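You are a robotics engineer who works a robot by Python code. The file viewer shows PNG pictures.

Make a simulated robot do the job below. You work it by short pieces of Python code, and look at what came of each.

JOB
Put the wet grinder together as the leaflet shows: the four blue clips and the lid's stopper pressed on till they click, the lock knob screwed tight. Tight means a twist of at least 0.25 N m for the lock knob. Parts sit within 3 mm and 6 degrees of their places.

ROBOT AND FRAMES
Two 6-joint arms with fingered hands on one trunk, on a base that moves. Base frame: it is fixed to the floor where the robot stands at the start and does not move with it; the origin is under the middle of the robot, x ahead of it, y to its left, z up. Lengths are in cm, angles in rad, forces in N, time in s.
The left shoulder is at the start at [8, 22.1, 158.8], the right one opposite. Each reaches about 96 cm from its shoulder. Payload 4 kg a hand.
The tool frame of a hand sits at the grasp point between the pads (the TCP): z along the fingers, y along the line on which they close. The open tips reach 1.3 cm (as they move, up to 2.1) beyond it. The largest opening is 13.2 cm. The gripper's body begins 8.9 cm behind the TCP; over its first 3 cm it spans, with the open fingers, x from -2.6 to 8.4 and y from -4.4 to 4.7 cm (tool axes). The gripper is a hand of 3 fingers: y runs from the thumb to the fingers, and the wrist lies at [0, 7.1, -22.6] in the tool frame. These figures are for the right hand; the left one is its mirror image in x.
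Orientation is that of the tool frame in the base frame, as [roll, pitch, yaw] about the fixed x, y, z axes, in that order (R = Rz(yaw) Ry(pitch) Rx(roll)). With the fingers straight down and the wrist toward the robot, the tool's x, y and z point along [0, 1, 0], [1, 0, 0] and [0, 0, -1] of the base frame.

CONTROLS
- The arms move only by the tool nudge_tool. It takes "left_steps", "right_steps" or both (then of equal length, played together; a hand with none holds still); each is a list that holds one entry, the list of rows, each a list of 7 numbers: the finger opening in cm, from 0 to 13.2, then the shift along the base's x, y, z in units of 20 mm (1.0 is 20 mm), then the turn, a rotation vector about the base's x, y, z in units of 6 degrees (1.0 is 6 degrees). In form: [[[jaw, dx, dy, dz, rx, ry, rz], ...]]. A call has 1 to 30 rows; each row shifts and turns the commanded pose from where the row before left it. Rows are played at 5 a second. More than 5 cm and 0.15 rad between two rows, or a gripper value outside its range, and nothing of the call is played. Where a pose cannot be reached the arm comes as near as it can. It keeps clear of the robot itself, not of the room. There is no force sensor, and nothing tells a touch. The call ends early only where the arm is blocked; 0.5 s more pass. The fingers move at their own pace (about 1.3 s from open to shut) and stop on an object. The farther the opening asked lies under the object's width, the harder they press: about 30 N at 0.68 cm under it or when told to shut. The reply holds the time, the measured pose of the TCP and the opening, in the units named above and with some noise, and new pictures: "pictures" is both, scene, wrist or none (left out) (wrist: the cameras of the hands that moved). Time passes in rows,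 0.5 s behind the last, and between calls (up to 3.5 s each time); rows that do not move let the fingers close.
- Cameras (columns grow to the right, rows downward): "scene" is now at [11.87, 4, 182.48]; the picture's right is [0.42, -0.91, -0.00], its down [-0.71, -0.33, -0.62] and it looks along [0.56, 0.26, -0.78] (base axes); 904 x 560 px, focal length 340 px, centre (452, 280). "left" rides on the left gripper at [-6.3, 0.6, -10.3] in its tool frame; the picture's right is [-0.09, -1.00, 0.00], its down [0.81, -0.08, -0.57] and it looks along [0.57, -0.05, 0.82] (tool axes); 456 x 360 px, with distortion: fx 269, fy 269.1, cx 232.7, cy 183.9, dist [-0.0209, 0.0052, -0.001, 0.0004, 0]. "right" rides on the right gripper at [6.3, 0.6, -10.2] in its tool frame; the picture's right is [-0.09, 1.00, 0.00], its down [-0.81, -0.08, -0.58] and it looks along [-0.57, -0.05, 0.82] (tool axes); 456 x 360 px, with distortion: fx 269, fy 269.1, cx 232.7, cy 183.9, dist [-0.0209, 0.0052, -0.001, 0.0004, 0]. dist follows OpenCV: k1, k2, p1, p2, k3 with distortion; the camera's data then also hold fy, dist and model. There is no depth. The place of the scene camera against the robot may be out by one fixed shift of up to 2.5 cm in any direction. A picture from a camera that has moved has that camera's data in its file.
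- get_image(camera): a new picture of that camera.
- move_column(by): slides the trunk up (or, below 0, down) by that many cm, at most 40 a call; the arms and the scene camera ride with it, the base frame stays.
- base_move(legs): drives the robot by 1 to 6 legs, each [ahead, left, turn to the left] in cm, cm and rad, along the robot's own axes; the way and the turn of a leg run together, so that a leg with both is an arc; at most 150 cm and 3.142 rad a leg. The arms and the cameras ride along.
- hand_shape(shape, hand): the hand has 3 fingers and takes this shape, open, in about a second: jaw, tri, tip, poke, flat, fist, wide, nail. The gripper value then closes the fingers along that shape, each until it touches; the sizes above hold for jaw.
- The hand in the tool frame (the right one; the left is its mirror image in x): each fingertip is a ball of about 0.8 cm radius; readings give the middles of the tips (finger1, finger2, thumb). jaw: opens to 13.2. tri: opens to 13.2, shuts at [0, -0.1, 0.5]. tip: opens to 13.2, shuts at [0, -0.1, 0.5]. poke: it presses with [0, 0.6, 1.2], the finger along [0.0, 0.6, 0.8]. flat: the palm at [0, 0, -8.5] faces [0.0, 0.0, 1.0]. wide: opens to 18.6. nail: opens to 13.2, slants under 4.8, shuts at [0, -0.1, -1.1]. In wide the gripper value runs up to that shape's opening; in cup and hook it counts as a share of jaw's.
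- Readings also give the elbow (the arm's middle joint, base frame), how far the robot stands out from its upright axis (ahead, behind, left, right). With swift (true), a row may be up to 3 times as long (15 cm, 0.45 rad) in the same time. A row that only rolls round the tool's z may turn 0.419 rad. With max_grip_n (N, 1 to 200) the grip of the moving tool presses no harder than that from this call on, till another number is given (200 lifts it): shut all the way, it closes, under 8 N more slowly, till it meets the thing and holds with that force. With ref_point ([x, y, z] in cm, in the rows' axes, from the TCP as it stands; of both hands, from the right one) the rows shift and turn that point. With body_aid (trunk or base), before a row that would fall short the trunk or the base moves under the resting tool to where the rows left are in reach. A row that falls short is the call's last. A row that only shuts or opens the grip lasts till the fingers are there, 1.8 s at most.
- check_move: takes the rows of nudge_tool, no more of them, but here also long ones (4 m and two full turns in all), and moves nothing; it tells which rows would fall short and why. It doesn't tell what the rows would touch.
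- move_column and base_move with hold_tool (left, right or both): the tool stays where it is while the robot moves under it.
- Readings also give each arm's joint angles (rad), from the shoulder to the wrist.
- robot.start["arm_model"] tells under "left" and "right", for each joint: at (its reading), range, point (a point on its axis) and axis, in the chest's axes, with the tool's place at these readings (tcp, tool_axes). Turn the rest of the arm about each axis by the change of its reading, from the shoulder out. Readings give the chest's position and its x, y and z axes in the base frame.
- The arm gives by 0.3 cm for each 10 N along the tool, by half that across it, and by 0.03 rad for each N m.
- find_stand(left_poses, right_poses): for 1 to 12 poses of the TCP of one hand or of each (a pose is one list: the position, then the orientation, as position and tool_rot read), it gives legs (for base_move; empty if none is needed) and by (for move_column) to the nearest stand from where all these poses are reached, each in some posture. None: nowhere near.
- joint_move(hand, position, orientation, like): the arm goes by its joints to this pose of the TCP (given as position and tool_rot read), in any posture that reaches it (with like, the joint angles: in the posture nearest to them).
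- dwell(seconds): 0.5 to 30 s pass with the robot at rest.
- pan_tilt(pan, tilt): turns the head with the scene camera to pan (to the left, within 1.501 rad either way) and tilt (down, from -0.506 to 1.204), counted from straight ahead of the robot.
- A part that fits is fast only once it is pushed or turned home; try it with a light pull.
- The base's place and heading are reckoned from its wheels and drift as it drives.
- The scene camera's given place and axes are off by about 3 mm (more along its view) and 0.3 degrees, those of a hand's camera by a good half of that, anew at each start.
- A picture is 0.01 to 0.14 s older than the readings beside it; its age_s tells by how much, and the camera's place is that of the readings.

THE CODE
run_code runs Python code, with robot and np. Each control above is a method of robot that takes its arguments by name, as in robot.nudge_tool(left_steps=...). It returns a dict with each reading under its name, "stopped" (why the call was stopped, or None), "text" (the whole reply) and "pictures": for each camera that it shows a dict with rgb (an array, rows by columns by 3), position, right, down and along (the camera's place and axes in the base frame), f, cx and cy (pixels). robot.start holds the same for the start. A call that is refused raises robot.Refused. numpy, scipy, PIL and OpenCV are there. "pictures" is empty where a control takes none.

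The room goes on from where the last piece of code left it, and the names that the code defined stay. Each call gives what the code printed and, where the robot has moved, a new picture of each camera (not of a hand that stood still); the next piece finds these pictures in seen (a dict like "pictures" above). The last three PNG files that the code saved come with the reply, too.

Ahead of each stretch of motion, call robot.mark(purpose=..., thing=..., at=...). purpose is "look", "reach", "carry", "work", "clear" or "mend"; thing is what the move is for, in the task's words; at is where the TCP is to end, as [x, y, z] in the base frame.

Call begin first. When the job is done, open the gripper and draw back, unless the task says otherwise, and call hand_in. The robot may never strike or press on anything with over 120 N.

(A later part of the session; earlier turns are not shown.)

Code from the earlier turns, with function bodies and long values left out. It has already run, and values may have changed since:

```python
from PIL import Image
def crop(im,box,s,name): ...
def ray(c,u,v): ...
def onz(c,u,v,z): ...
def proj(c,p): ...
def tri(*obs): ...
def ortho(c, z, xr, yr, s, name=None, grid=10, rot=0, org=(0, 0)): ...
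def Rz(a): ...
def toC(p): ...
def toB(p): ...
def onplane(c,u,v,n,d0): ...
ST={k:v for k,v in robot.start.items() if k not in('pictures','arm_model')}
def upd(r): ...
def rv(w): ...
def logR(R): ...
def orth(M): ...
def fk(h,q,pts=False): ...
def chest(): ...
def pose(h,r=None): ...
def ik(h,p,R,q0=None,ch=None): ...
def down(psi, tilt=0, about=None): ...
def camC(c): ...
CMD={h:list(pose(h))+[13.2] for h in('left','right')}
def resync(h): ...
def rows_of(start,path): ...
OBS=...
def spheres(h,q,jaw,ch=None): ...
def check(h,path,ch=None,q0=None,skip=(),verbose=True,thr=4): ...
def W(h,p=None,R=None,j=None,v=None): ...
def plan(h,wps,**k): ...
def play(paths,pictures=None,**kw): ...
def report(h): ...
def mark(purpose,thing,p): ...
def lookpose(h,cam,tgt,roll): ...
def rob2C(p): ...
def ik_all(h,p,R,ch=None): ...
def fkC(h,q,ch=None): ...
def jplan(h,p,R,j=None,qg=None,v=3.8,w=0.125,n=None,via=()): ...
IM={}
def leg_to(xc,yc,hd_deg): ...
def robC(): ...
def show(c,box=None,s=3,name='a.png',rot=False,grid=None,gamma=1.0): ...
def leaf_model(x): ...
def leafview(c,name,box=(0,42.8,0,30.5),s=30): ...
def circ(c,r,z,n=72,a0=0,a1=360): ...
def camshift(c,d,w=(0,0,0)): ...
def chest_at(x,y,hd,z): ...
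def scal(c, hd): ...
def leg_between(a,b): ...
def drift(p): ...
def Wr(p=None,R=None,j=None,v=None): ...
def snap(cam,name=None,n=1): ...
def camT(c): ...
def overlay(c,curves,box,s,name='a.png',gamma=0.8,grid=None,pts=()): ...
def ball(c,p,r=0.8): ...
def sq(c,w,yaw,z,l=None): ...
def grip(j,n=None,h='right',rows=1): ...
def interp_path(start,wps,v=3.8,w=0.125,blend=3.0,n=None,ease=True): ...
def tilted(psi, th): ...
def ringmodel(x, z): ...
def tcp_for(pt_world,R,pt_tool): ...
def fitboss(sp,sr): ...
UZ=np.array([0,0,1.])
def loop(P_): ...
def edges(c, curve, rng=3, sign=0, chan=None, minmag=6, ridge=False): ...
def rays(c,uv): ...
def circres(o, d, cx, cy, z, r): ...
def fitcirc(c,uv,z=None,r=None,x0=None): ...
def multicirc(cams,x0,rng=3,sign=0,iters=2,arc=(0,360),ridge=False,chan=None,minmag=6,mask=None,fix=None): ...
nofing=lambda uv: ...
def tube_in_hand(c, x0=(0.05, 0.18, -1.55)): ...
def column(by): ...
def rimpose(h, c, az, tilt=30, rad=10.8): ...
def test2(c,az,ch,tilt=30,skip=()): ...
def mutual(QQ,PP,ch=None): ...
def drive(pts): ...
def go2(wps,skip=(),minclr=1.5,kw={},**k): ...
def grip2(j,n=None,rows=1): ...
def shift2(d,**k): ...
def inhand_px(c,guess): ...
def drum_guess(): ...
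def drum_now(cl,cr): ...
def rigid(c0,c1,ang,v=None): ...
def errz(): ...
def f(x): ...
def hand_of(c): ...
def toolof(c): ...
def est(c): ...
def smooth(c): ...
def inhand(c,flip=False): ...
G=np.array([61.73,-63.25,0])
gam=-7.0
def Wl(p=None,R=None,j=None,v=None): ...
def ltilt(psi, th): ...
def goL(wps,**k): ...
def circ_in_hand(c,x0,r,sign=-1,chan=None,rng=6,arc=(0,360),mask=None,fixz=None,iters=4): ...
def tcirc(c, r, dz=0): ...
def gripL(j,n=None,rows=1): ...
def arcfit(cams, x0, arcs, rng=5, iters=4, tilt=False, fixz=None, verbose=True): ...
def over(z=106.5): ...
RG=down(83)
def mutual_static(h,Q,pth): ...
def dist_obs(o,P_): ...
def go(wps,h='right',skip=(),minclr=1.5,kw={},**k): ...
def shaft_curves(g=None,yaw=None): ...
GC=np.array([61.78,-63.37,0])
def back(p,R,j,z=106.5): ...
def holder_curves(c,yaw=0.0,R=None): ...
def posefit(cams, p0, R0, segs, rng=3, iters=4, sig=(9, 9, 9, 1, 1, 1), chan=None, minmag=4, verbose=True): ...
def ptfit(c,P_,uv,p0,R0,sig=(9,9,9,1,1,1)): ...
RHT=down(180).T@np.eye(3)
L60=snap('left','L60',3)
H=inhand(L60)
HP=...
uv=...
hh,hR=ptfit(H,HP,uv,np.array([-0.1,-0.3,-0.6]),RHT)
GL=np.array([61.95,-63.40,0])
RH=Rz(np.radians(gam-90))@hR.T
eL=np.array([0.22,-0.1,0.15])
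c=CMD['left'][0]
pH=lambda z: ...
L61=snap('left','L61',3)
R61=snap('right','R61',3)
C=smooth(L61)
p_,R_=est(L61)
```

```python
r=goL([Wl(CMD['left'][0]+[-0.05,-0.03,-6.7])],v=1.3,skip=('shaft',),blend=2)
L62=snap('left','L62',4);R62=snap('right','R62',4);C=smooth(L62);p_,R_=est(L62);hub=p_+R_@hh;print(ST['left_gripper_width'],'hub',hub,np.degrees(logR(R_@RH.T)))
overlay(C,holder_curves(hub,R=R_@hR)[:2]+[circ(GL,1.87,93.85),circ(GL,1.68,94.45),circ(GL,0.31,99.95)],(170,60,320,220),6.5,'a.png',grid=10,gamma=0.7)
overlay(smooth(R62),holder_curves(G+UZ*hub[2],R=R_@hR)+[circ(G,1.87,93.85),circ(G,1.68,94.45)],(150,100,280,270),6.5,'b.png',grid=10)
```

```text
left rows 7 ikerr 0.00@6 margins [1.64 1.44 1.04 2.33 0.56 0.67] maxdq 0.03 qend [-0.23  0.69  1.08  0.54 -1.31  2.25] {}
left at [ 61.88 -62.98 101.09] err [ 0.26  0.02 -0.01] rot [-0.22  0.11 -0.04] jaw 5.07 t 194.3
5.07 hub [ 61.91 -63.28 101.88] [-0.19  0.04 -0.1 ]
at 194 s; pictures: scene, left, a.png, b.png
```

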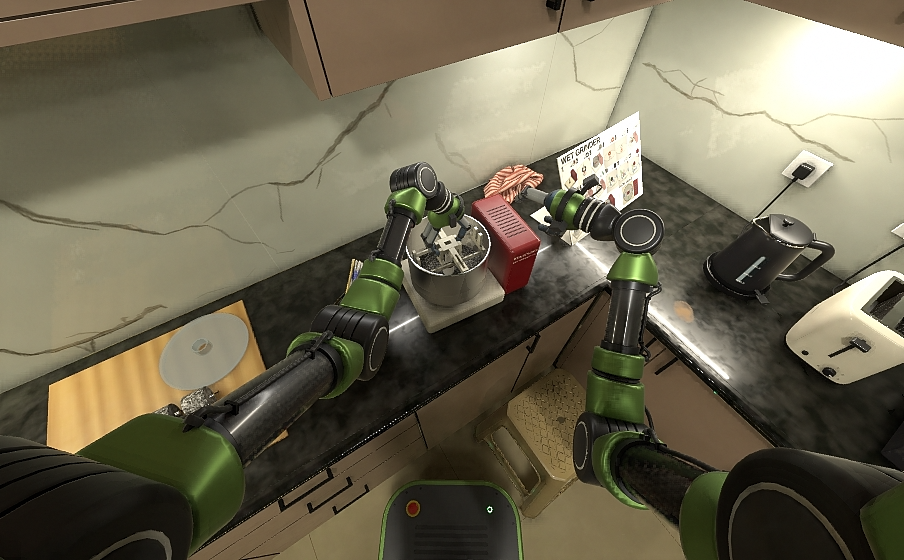

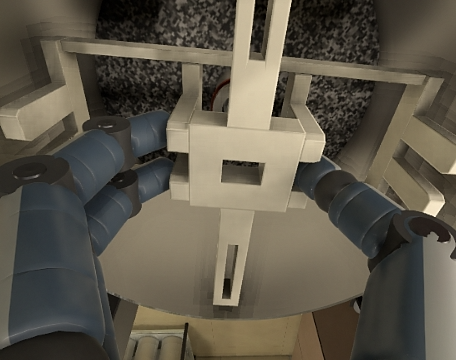

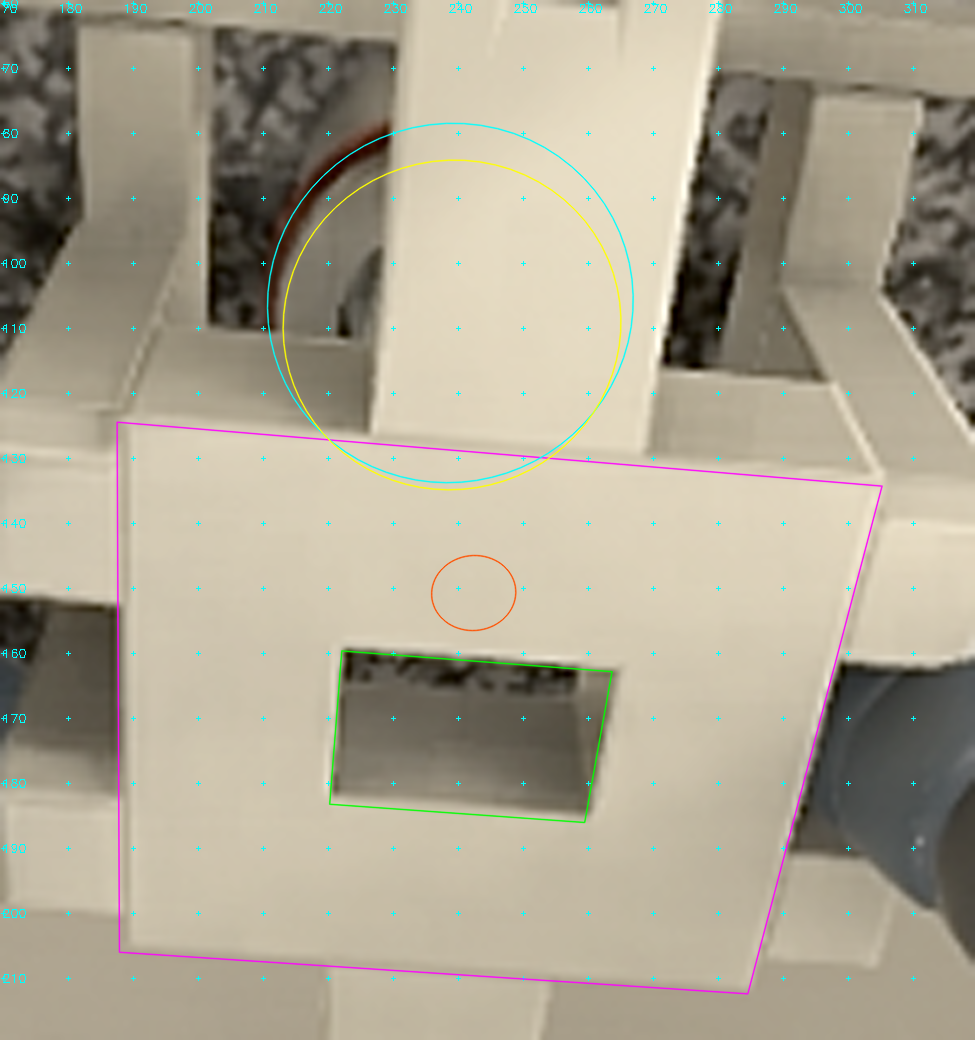

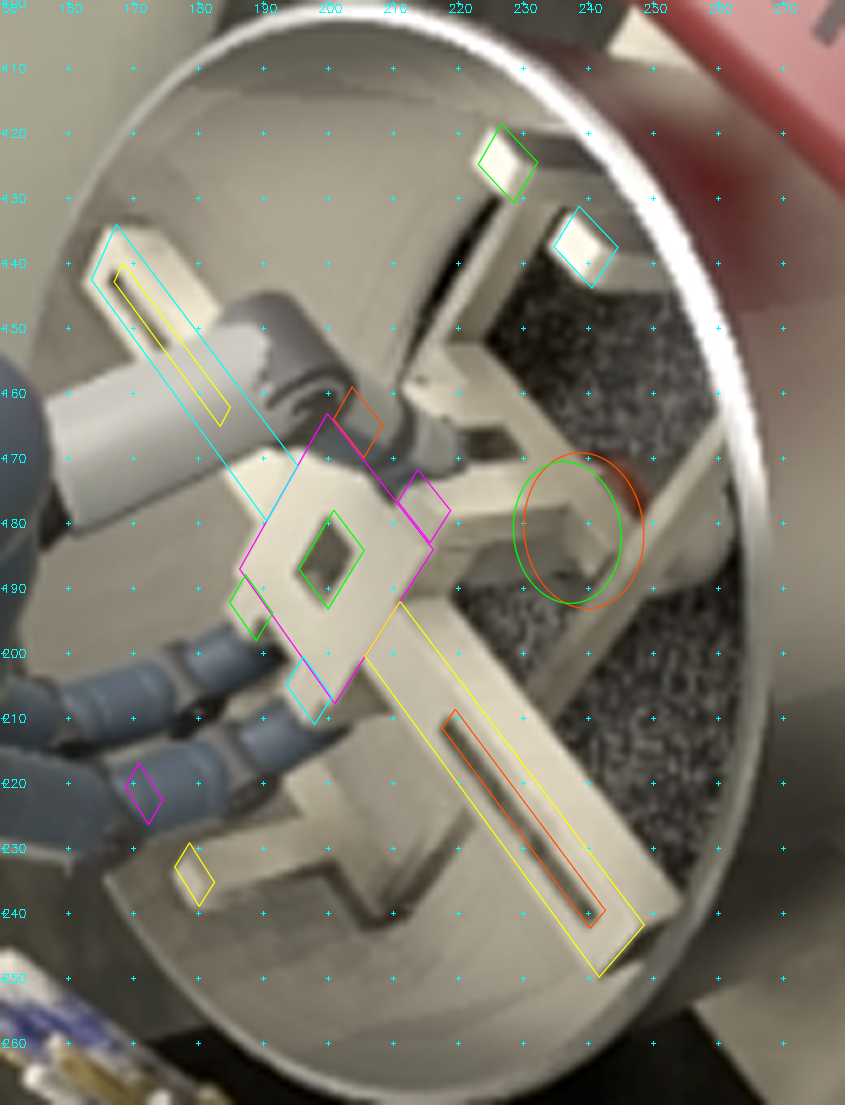

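```python
import inspect
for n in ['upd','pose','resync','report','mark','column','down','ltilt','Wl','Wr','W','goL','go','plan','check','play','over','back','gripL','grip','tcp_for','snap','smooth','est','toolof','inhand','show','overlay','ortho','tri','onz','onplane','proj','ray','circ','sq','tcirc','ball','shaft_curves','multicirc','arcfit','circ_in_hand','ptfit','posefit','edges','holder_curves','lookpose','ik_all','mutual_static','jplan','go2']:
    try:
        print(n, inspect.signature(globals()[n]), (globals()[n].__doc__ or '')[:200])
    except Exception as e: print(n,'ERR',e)
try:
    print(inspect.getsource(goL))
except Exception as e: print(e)
print(CMD)
report('left'); report('right')
print(OBS)
```

```text
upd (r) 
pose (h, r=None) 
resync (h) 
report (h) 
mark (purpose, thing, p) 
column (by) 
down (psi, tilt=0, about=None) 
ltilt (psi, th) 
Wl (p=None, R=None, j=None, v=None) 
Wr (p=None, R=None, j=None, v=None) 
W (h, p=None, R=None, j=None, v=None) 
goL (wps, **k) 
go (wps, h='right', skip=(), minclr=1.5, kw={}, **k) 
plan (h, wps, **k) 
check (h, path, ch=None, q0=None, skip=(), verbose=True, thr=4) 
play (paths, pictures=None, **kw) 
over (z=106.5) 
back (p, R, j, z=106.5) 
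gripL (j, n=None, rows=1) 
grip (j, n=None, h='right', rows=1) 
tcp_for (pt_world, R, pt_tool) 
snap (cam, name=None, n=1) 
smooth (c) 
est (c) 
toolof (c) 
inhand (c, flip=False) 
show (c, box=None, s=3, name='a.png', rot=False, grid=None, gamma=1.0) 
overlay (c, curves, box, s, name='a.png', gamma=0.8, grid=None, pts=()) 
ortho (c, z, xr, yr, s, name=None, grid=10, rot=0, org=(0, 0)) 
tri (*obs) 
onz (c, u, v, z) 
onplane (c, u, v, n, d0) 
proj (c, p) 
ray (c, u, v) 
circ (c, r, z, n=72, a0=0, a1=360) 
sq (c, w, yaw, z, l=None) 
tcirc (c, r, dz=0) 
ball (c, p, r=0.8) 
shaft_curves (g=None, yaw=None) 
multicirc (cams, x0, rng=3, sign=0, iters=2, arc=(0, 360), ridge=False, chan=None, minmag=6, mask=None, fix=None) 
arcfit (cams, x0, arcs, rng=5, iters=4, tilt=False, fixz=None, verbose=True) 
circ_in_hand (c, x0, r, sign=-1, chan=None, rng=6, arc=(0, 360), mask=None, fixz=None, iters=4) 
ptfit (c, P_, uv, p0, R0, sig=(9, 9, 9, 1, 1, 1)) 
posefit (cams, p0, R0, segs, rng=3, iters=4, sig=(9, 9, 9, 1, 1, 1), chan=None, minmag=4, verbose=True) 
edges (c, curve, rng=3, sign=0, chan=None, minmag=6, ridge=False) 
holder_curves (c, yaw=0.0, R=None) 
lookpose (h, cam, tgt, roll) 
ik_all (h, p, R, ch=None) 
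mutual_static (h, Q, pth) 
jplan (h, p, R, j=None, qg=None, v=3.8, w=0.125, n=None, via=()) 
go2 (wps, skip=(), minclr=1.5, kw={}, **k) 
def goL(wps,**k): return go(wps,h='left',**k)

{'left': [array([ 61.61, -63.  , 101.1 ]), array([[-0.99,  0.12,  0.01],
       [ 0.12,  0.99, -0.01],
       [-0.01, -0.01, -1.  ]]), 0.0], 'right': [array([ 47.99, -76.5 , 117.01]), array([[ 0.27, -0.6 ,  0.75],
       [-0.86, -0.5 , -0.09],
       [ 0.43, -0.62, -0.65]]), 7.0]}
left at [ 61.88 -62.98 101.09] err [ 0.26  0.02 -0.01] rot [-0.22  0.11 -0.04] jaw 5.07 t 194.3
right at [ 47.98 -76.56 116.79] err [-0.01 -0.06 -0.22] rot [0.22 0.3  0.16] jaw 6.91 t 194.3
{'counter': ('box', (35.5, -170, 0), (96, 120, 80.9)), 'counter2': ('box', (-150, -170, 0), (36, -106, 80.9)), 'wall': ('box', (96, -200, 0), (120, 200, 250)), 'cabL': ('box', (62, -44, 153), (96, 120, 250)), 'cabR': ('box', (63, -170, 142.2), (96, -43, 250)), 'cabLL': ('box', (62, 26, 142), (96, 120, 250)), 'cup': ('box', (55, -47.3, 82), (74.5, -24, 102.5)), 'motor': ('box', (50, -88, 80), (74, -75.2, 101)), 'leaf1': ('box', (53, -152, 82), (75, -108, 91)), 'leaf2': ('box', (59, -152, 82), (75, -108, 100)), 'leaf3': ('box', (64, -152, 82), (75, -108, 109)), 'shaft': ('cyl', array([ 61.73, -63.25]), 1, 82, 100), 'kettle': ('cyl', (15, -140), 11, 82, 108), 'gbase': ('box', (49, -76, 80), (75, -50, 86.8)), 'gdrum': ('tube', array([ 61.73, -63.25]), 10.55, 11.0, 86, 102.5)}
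at 194 s; pictures: none, as the robot has not moved
```

```python
cl=snap('left','L63',3); cr=snap('right','R63',3)
p,R=pose('left')
print(p,R, hh, hR, G, GL, GC, gam)
hub=p+R@np.array(hh); print(hub)
show(cl,None,2,'a.png',gamma=0.8); show(cr,None,2,'b.png',gamma=0.8)
import dis
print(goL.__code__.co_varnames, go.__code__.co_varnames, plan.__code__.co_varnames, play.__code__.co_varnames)
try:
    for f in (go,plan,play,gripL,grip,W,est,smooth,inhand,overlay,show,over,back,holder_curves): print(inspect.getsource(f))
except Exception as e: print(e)
```

```text
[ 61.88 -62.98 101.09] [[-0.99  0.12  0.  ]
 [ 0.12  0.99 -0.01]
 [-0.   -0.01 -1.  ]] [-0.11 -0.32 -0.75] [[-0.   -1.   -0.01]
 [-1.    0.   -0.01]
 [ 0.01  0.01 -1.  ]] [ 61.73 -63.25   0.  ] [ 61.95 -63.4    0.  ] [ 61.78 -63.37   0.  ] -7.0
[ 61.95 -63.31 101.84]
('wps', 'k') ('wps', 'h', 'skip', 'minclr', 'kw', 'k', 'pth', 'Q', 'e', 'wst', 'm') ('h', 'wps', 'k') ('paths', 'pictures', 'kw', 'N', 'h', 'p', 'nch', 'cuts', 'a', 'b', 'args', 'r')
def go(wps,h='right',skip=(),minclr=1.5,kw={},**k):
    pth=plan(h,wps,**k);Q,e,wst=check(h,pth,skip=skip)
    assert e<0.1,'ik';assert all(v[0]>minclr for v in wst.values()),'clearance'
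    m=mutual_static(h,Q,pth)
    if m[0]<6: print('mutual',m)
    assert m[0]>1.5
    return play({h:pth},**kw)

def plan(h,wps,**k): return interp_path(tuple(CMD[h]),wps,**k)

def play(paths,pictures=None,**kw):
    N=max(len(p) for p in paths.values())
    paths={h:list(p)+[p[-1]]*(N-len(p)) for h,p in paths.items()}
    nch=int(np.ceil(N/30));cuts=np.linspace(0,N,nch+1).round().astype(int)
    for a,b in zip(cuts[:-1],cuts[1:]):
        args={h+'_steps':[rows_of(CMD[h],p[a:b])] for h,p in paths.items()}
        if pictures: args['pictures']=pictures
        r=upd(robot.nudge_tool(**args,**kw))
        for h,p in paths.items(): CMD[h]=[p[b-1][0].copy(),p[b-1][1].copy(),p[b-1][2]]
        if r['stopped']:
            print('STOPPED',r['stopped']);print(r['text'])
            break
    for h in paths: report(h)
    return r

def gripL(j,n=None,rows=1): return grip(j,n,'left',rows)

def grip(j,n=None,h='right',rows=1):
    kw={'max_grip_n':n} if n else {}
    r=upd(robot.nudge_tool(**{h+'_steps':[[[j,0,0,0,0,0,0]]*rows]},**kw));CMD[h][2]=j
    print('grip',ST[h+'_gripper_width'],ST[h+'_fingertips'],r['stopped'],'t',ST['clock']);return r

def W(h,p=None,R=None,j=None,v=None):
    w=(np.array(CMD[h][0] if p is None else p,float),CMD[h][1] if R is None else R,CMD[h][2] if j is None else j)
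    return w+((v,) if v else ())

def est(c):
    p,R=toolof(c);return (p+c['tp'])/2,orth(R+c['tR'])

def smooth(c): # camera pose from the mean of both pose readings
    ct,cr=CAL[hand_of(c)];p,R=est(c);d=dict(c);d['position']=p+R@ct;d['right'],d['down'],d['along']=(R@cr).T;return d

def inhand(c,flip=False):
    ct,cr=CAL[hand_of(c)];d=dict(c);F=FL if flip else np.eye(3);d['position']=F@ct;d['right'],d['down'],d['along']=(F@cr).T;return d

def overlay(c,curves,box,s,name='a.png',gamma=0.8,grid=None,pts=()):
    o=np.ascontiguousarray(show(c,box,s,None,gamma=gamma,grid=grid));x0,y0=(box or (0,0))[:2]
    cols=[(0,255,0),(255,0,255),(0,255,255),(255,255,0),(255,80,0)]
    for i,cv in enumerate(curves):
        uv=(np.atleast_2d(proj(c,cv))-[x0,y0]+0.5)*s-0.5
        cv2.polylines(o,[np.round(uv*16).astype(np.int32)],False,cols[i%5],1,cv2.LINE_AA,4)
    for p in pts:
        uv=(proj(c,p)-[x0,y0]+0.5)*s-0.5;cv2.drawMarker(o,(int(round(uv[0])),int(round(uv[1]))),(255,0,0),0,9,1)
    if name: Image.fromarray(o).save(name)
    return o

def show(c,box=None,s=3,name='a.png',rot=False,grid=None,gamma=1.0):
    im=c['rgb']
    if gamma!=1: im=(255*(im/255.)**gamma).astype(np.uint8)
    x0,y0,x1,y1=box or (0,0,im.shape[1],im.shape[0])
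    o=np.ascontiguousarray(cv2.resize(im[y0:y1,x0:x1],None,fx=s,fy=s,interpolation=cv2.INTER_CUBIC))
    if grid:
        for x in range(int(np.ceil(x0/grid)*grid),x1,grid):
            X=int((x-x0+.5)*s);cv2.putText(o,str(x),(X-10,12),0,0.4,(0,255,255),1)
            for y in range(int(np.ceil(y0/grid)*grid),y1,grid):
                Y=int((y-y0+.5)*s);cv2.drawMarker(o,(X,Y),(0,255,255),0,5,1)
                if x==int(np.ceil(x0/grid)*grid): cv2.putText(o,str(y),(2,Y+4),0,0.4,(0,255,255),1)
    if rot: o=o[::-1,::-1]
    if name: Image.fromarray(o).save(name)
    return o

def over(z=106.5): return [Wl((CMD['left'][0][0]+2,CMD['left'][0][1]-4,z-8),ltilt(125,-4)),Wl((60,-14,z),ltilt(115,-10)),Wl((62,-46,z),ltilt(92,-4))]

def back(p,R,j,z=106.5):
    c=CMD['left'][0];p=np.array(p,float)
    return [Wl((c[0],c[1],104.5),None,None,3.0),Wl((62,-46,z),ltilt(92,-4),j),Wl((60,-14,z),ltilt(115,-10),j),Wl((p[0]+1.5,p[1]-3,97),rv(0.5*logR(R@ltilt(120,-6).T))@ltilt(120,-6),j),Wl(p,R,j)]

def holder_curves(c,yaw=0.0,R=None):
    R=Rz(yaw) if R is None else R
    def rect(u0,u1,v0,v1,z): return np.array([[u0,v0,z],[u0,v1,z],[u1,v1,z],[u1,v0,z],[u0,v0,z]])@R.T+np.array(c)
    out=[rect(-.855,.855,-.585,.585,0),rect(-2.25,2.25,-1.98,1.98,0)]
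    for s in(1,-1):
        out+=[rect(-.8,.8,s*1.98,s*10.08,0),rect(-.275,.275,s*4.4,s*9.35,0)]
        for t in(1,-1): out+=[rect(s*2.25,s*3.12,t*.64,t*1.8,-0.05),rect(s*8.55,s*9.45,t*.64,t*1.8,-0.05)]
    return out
at 194 s; pictures: a.png, b.png
```

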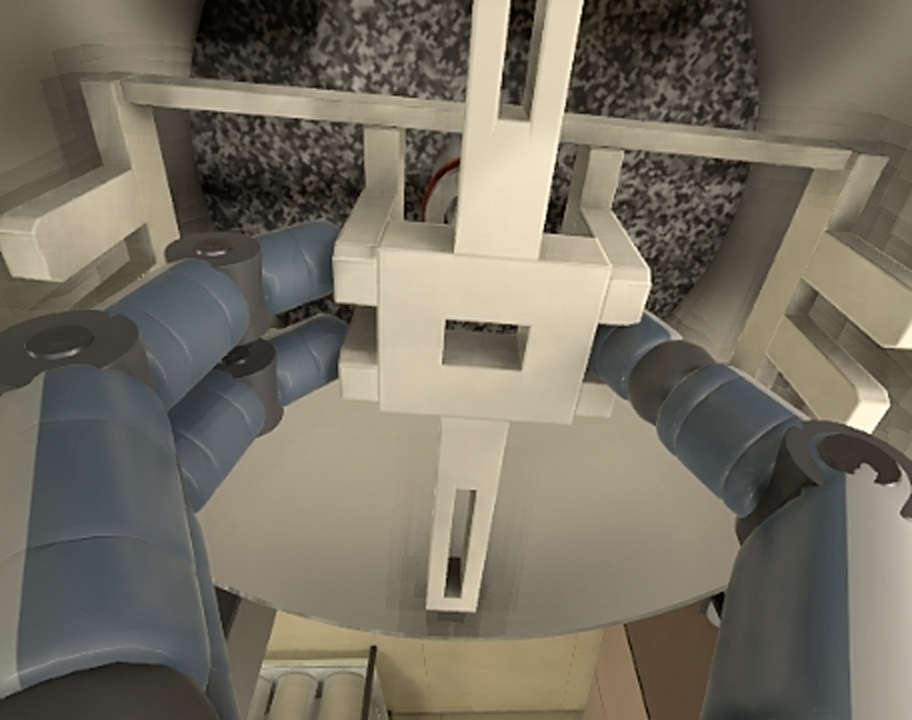

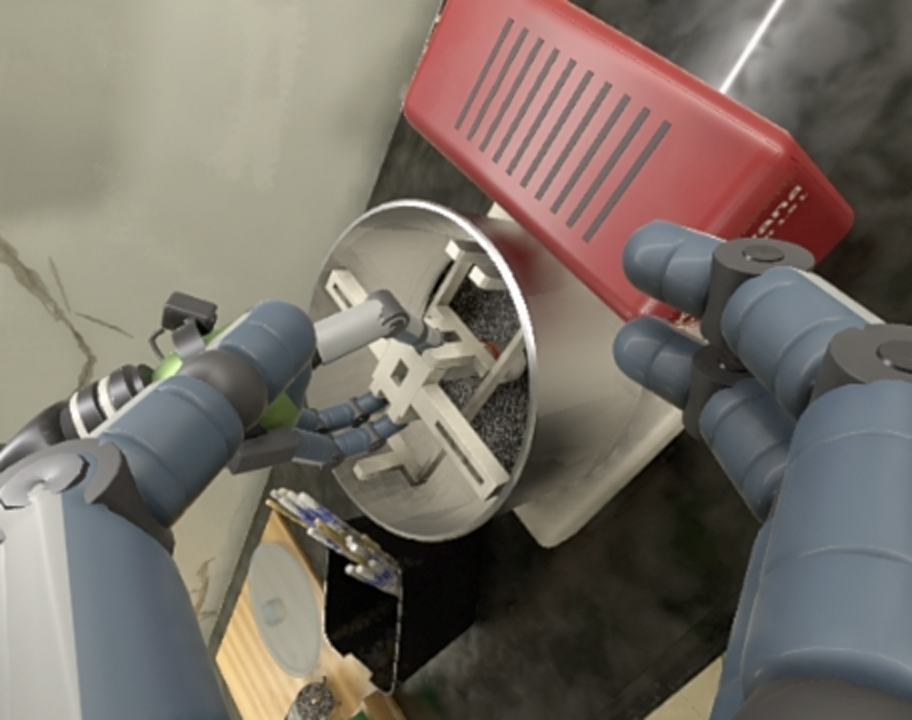

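```python
c=CMD['left'][0].copy()
mark('carry','roller holder',(c[0],c[1]-0.08,95.15))
r=goL([Wl((c[0],c[1]-0.08,c[2]-0.3),None,None,0.4),Wl((c[0],c[1]-0.08,99.0),None,None,0.5)],skip=('shaft','gdrum'))
cl=snap('left','L64',3); cr=snap('right','R64',3)
show(cl,(170,100,310,230),6,'a.png',gamma=0.9); show(cr,(150,130,260,240),7,'b.png',gamma=0.9)
```

```text
left rows 8 ikerr 0.00@4 margins [1.64 1.47 0.99 2.32 0.7  0.75] maxdq 0.01 qend [-0.23  0.69  1.02  0.54 -1.26  2.22] {}
left at [ 61.85 -62.9   99.12] err [0.24 0.18 0.12] rot [-0.22  0.05 -0.04] jaw 5.07 t 196.2
at 196 s; pictures: scene, left, a.png, b.png
```

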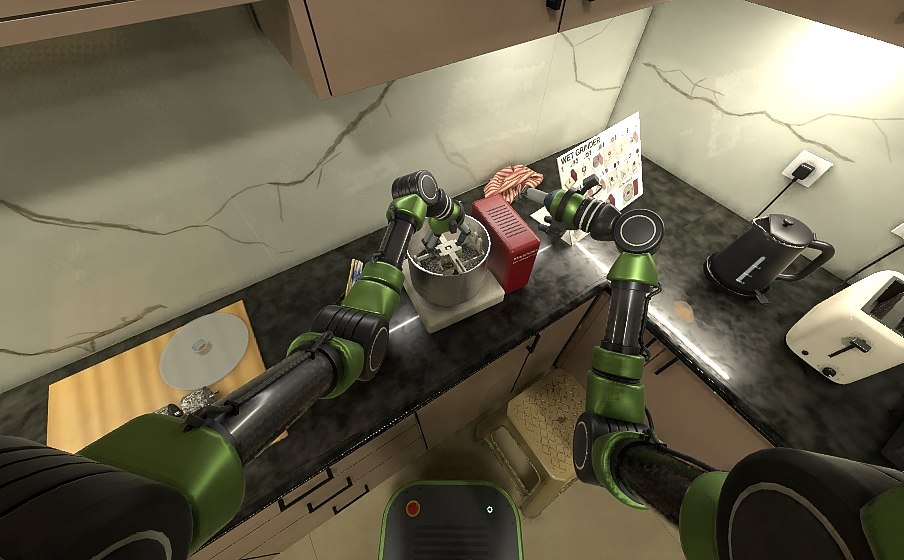

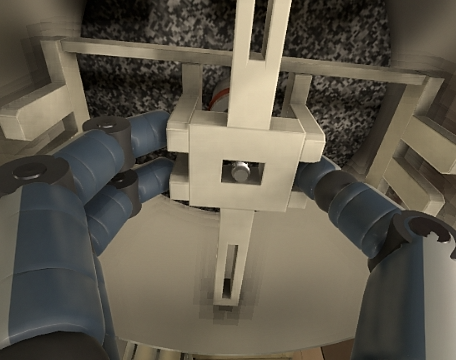

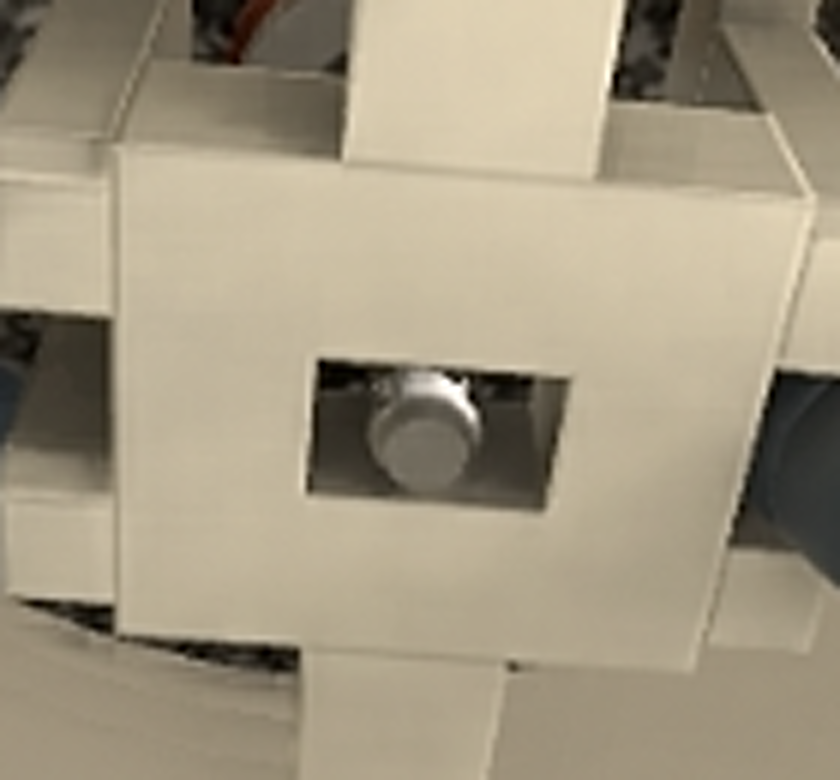

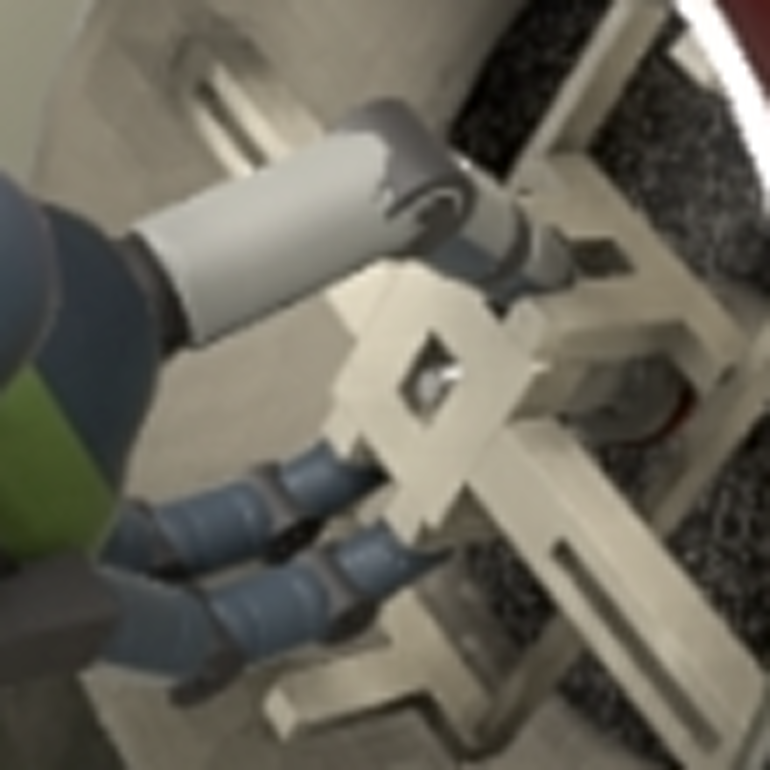

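```python
c=CMD['left'][0].copy()
r=goL([Wl((c[0],c[1],97.3),None,None,0.4)],skip=('shaft','gdrum'))
cl=snap('left','L65',3); cr=snap('right','R65',3)
show(cl,(170,100,310,230),6,'a.png',gamma=0.9); show(cr,(150,130,260,240),7,'b.png',gamma=0.9)
```

```text
left rows 7 ikerr 0.00@4 margins [1.64 1.47 0.94 2.31 0.75 0.78] maxdq 0.01 qend [-0.23  0.69  0.97  0.55 -1.21  2.19] {}
left at [ 61.91 -63.11  97.53] err [ 0.3  -0.03  0.23] rot [-0.17  0.04 -0.1 ] jaw 5.01 t 197.9
at 198 s; pictures: scene, left, a.png, b.png
```

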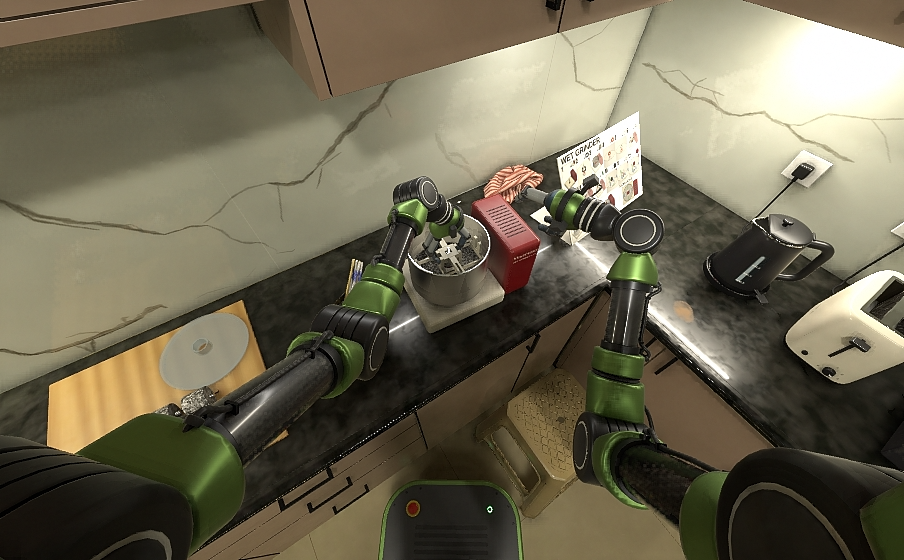

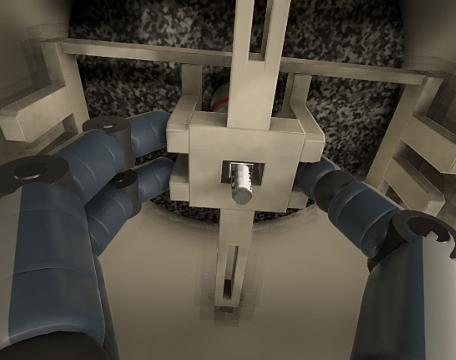

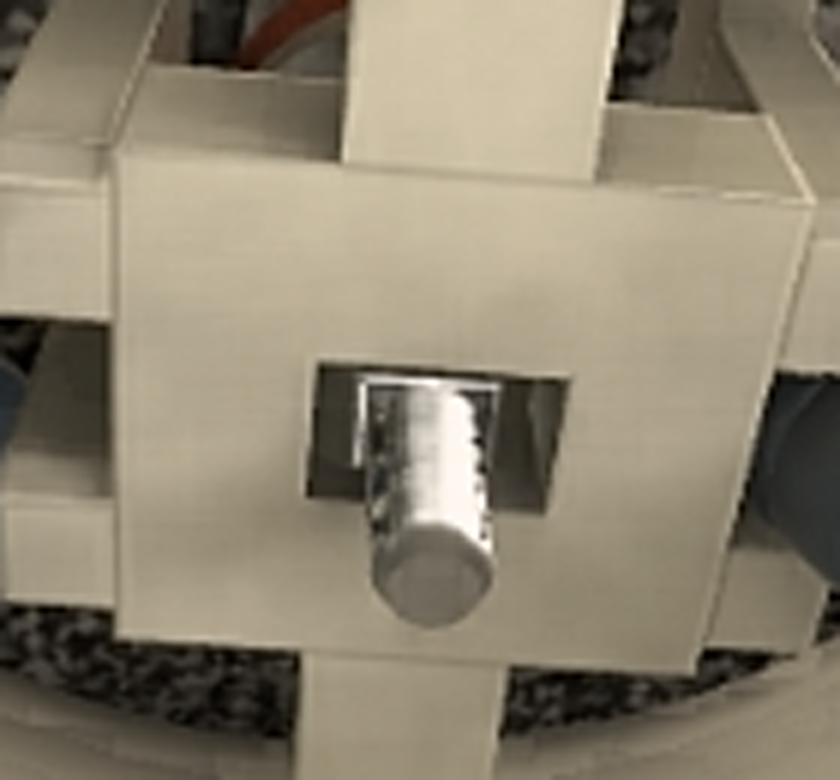

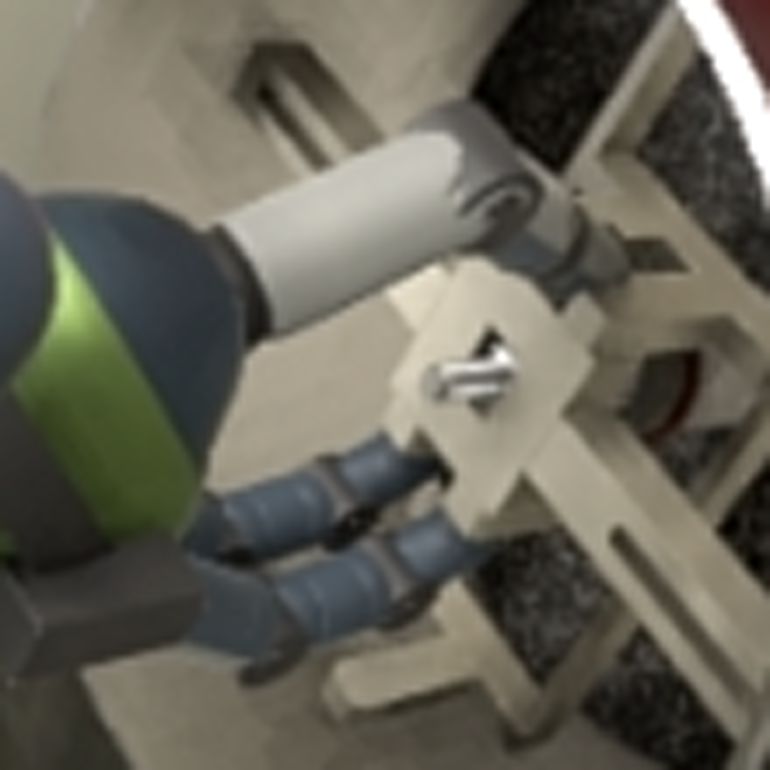

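```python
c=CMD['left'][0].copy()
r=goL([Wl((c[0],c[1],95.3),None,None,0.4)],skip=('shaft','gdrum'))
cl=snap('left','L66',3); cr=snap('right','R66',3)
show(cl,(170,100,310,250),6,'a.png',gamma=0.9); show(cr,(150,130,260,240),7,'b.png',gamma=0.9)
print(est(cl)[0])
```

```text
left rows 8 ikerr 0.00@5 margins [1.64 1.47 0.87 2.3  0.8  0.81] maxdq 0.01 qend [-0.23  0.7   0.9   0.57 -1.16  2.16] {}
left at [ 61.81 -63.01  95.45] err [0.2  0.07 0.15] rot [-0.12 -0.08 -0.1 ] jaw 5.01 t 199.7
[ 61.82 -62.98  95.52]
at 200 s; pictures: scene, left, a.png, b.png
```

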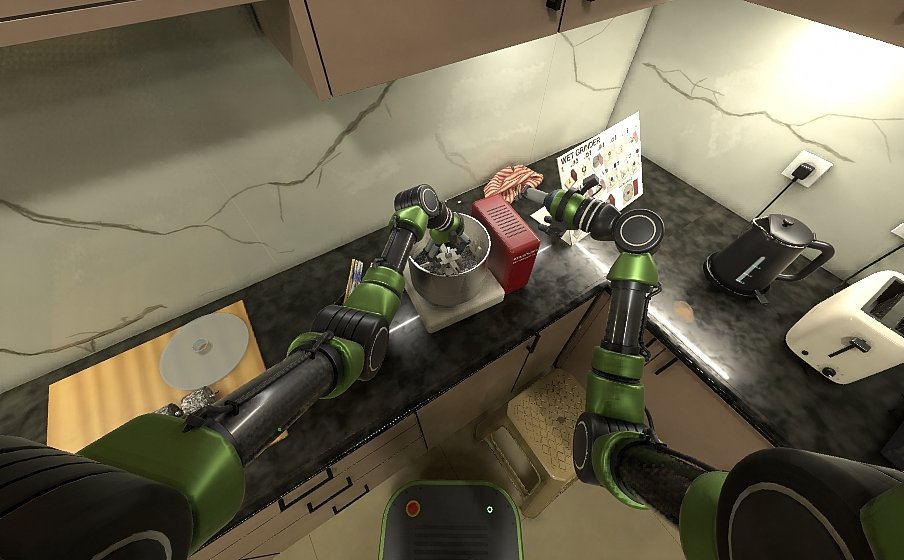

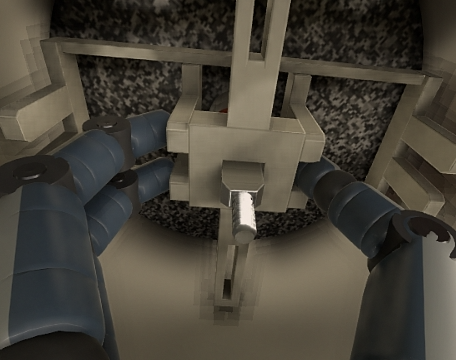

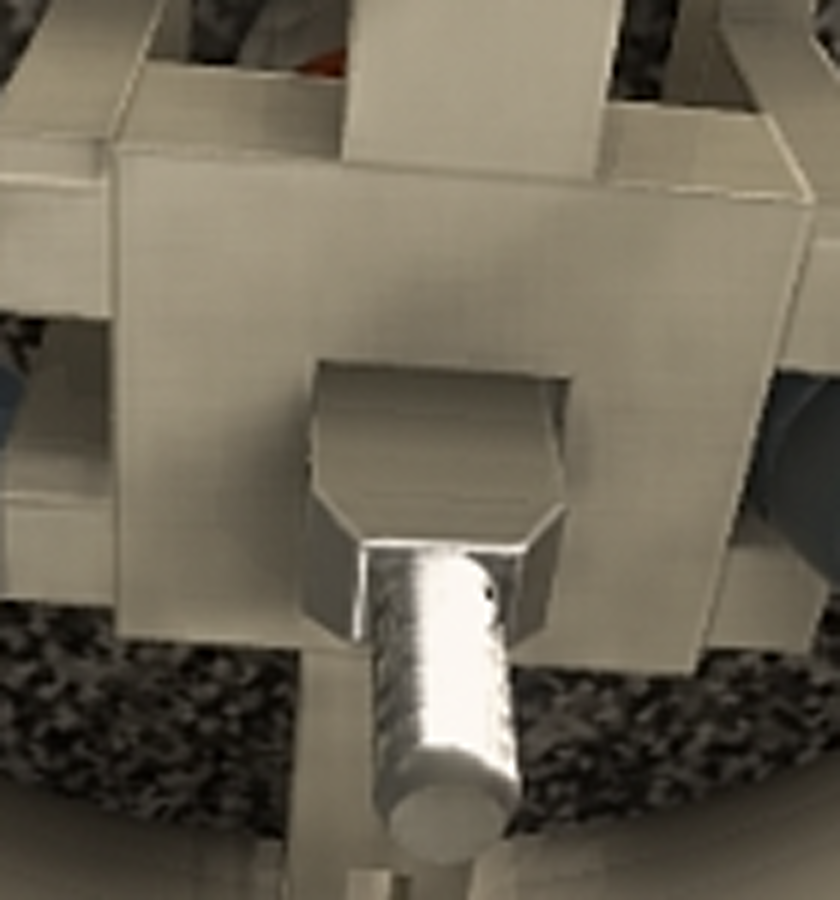

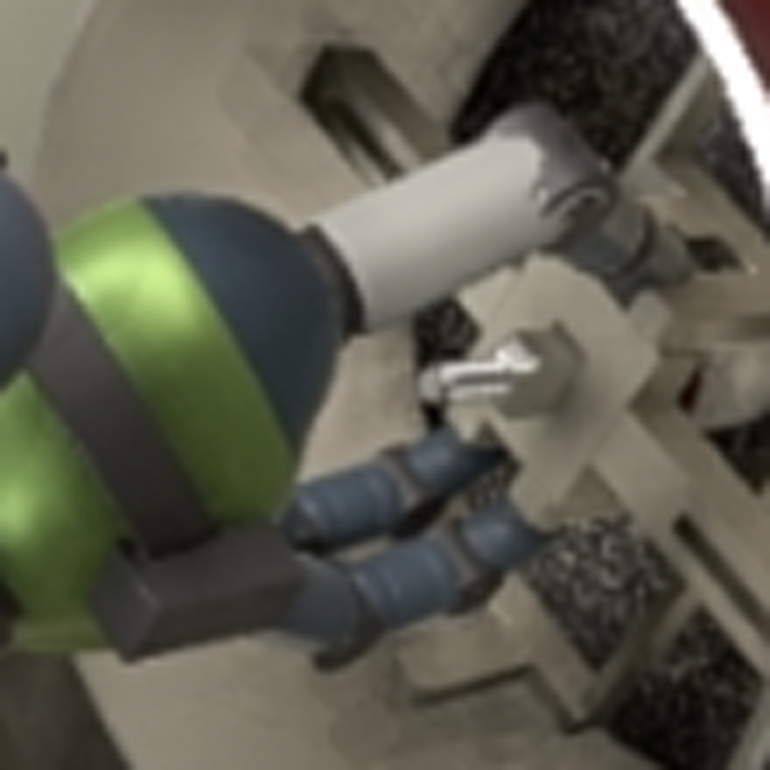

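```python
c=CMD['left'][0].copy()
r=goL([Wl((c[0],c[1],94.75),None,None,0.25)],skip=('shaft','gdrum'))
cl=snap('left','L67',3); cr=snap('right','R67',3)
show(cl,(170,100,310,260),6,'a.png',gamma=0.9); show(cr,(150,130,260,240),7,'b.png',gamma=0.9)
print(est(cl)[0])
```

```text
left rows 5 ikerr 0.00@2 margins [1.64 1.47 0.85 2.29 0.85 0.84] maxdq 0.01 qend [-0.23  0.7   0.89  0.57 -1.15  2.15] {}
left at [ 61.8  -63.01  95.1 ] err [0.19 0.08 0.35] rot [-0.12 -0.08 -0.1 ] jaw 4.98 t 200.8
[ 61.83 -62.97  95.09]
at 201 s; pictures: scene, left, a.png, b.png
```

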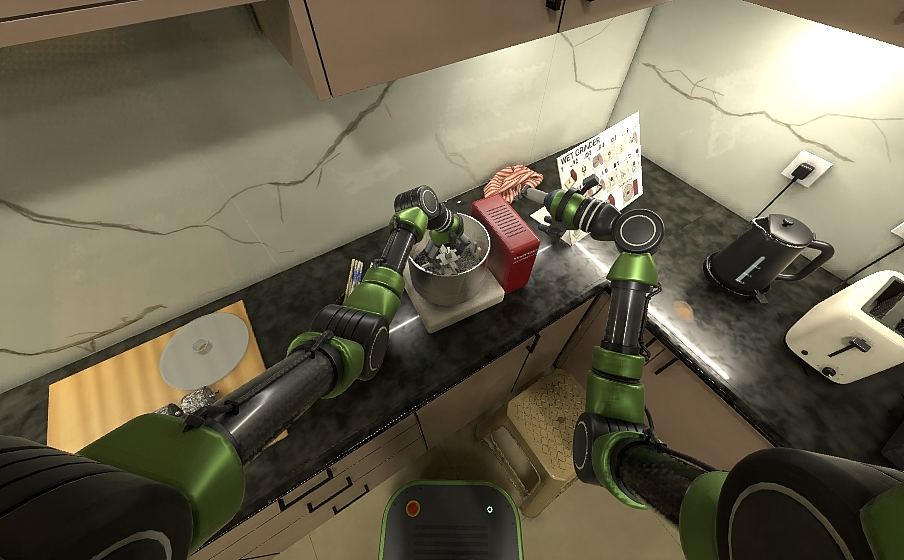

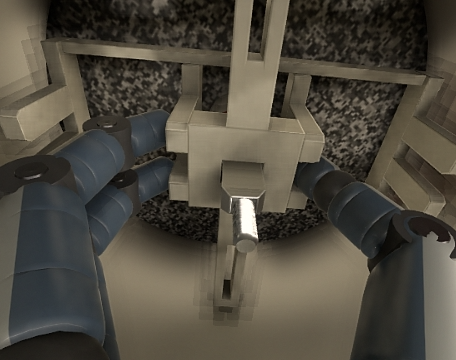

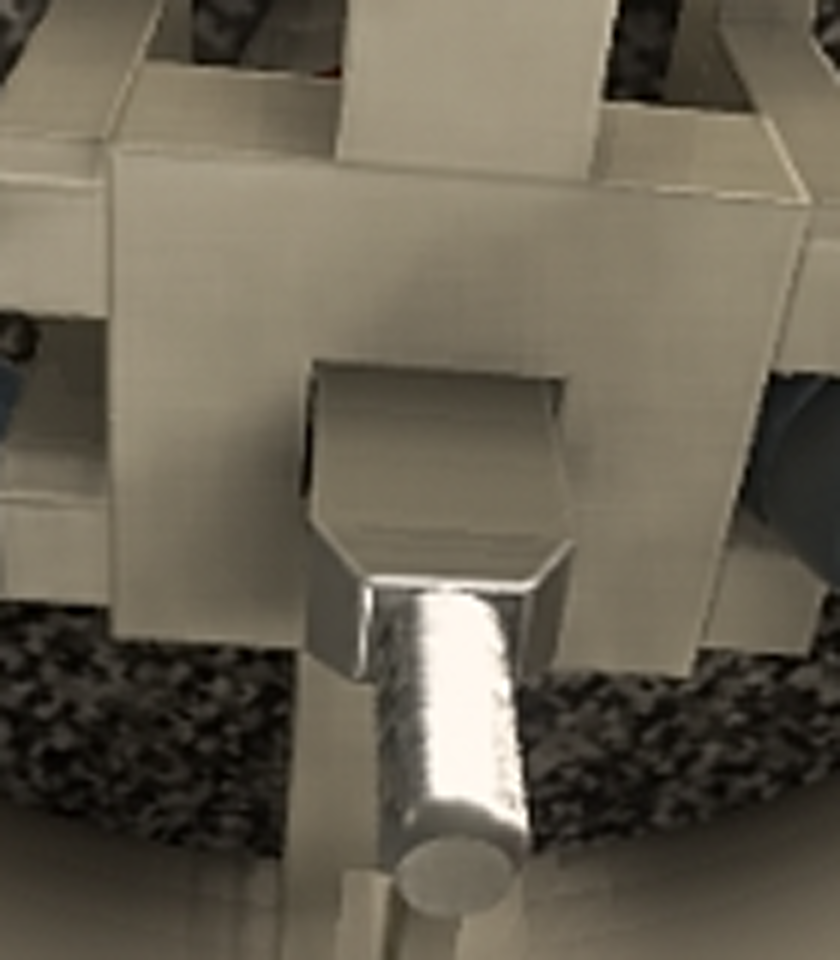

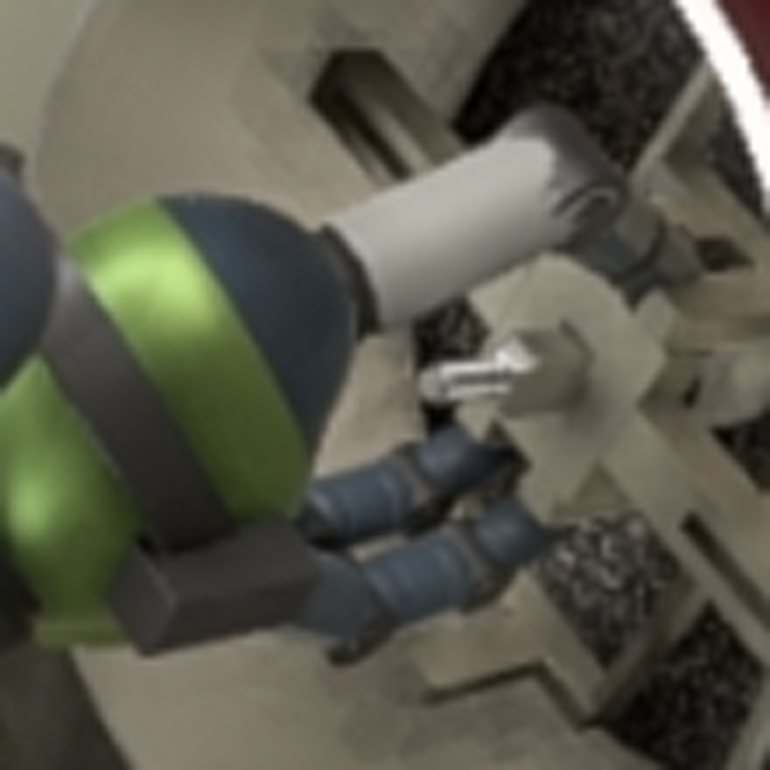

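```python
print(list(IM.keys()))
ims=[show(IM[k],None,2,None,gamma=0.8) for k in ['L58','L59','L60']]
for k,im in zip('abc',ims): Image.fromarray(im).save(k+'.png')
for k in ['L58','L59','L60']: print(k,IM[k]['position'],IM[k]['along'])
```

```text
['S0', 'L0', 'L1', 'S1', 'L2', 'R2', 'S2', 'L3', 'R3', 'S3', 'R4', 'R5', 'L5', 'S5', 'R6', 'R7', 'R8', 'S8', 'L8', 'R9', 'S9', 'S10', 'R10', 'R11', 'S11', 'R12', 'R13', 'R14', 'R15', 'R16', 'R17', 'R18', 'R19', 'R20', 'R21', 'R22', 'R23', 'R24', 'R25', 'R26', 'S26', 'R27', 'R28', 'R29', 'R30', 'R31', 'R32', 'L33', 'R33', 'S33', 'L34', 'R34', 'L35', 'R35', 'L36', 'R36', 'L37', 'R37', 'L38', 'R38', 'S38', 'L39', 'R39', 'S39', 'L40', 'R40', 'L41', 'R41', 'L42', 'R42', 'L43', 'R43', 'L44', 'R44', 'S44', 'L45', 'L46', 'R46', 'L47', 'L48', 'L49', 'R49', 'L50', 'R50', 'L51', 'R51', 'L52', 'R52', 'L53', 'L54', 'L55', 'L56', 'L57', 'R57', 'L58', 'L59', 'L60', 'L61', 'R61', 'L62', 'R62', 'L63', 'R63', 'L64', 'R64', 'L65', 'R65', 'L66', 'R66', 'L67', 'R67']
L58 [ 58.8   35.41 104.03] [ 0.03 -0.57 -0.82]
L59 [58.07 35.48 97.12] [ 0.04 -0.57 -0.82]
L60 [ 57.95  35.31 100.48] [ 0.04 -0.57 -0.82]
at 201 s; pictures: a.png, b.png, c.png
```

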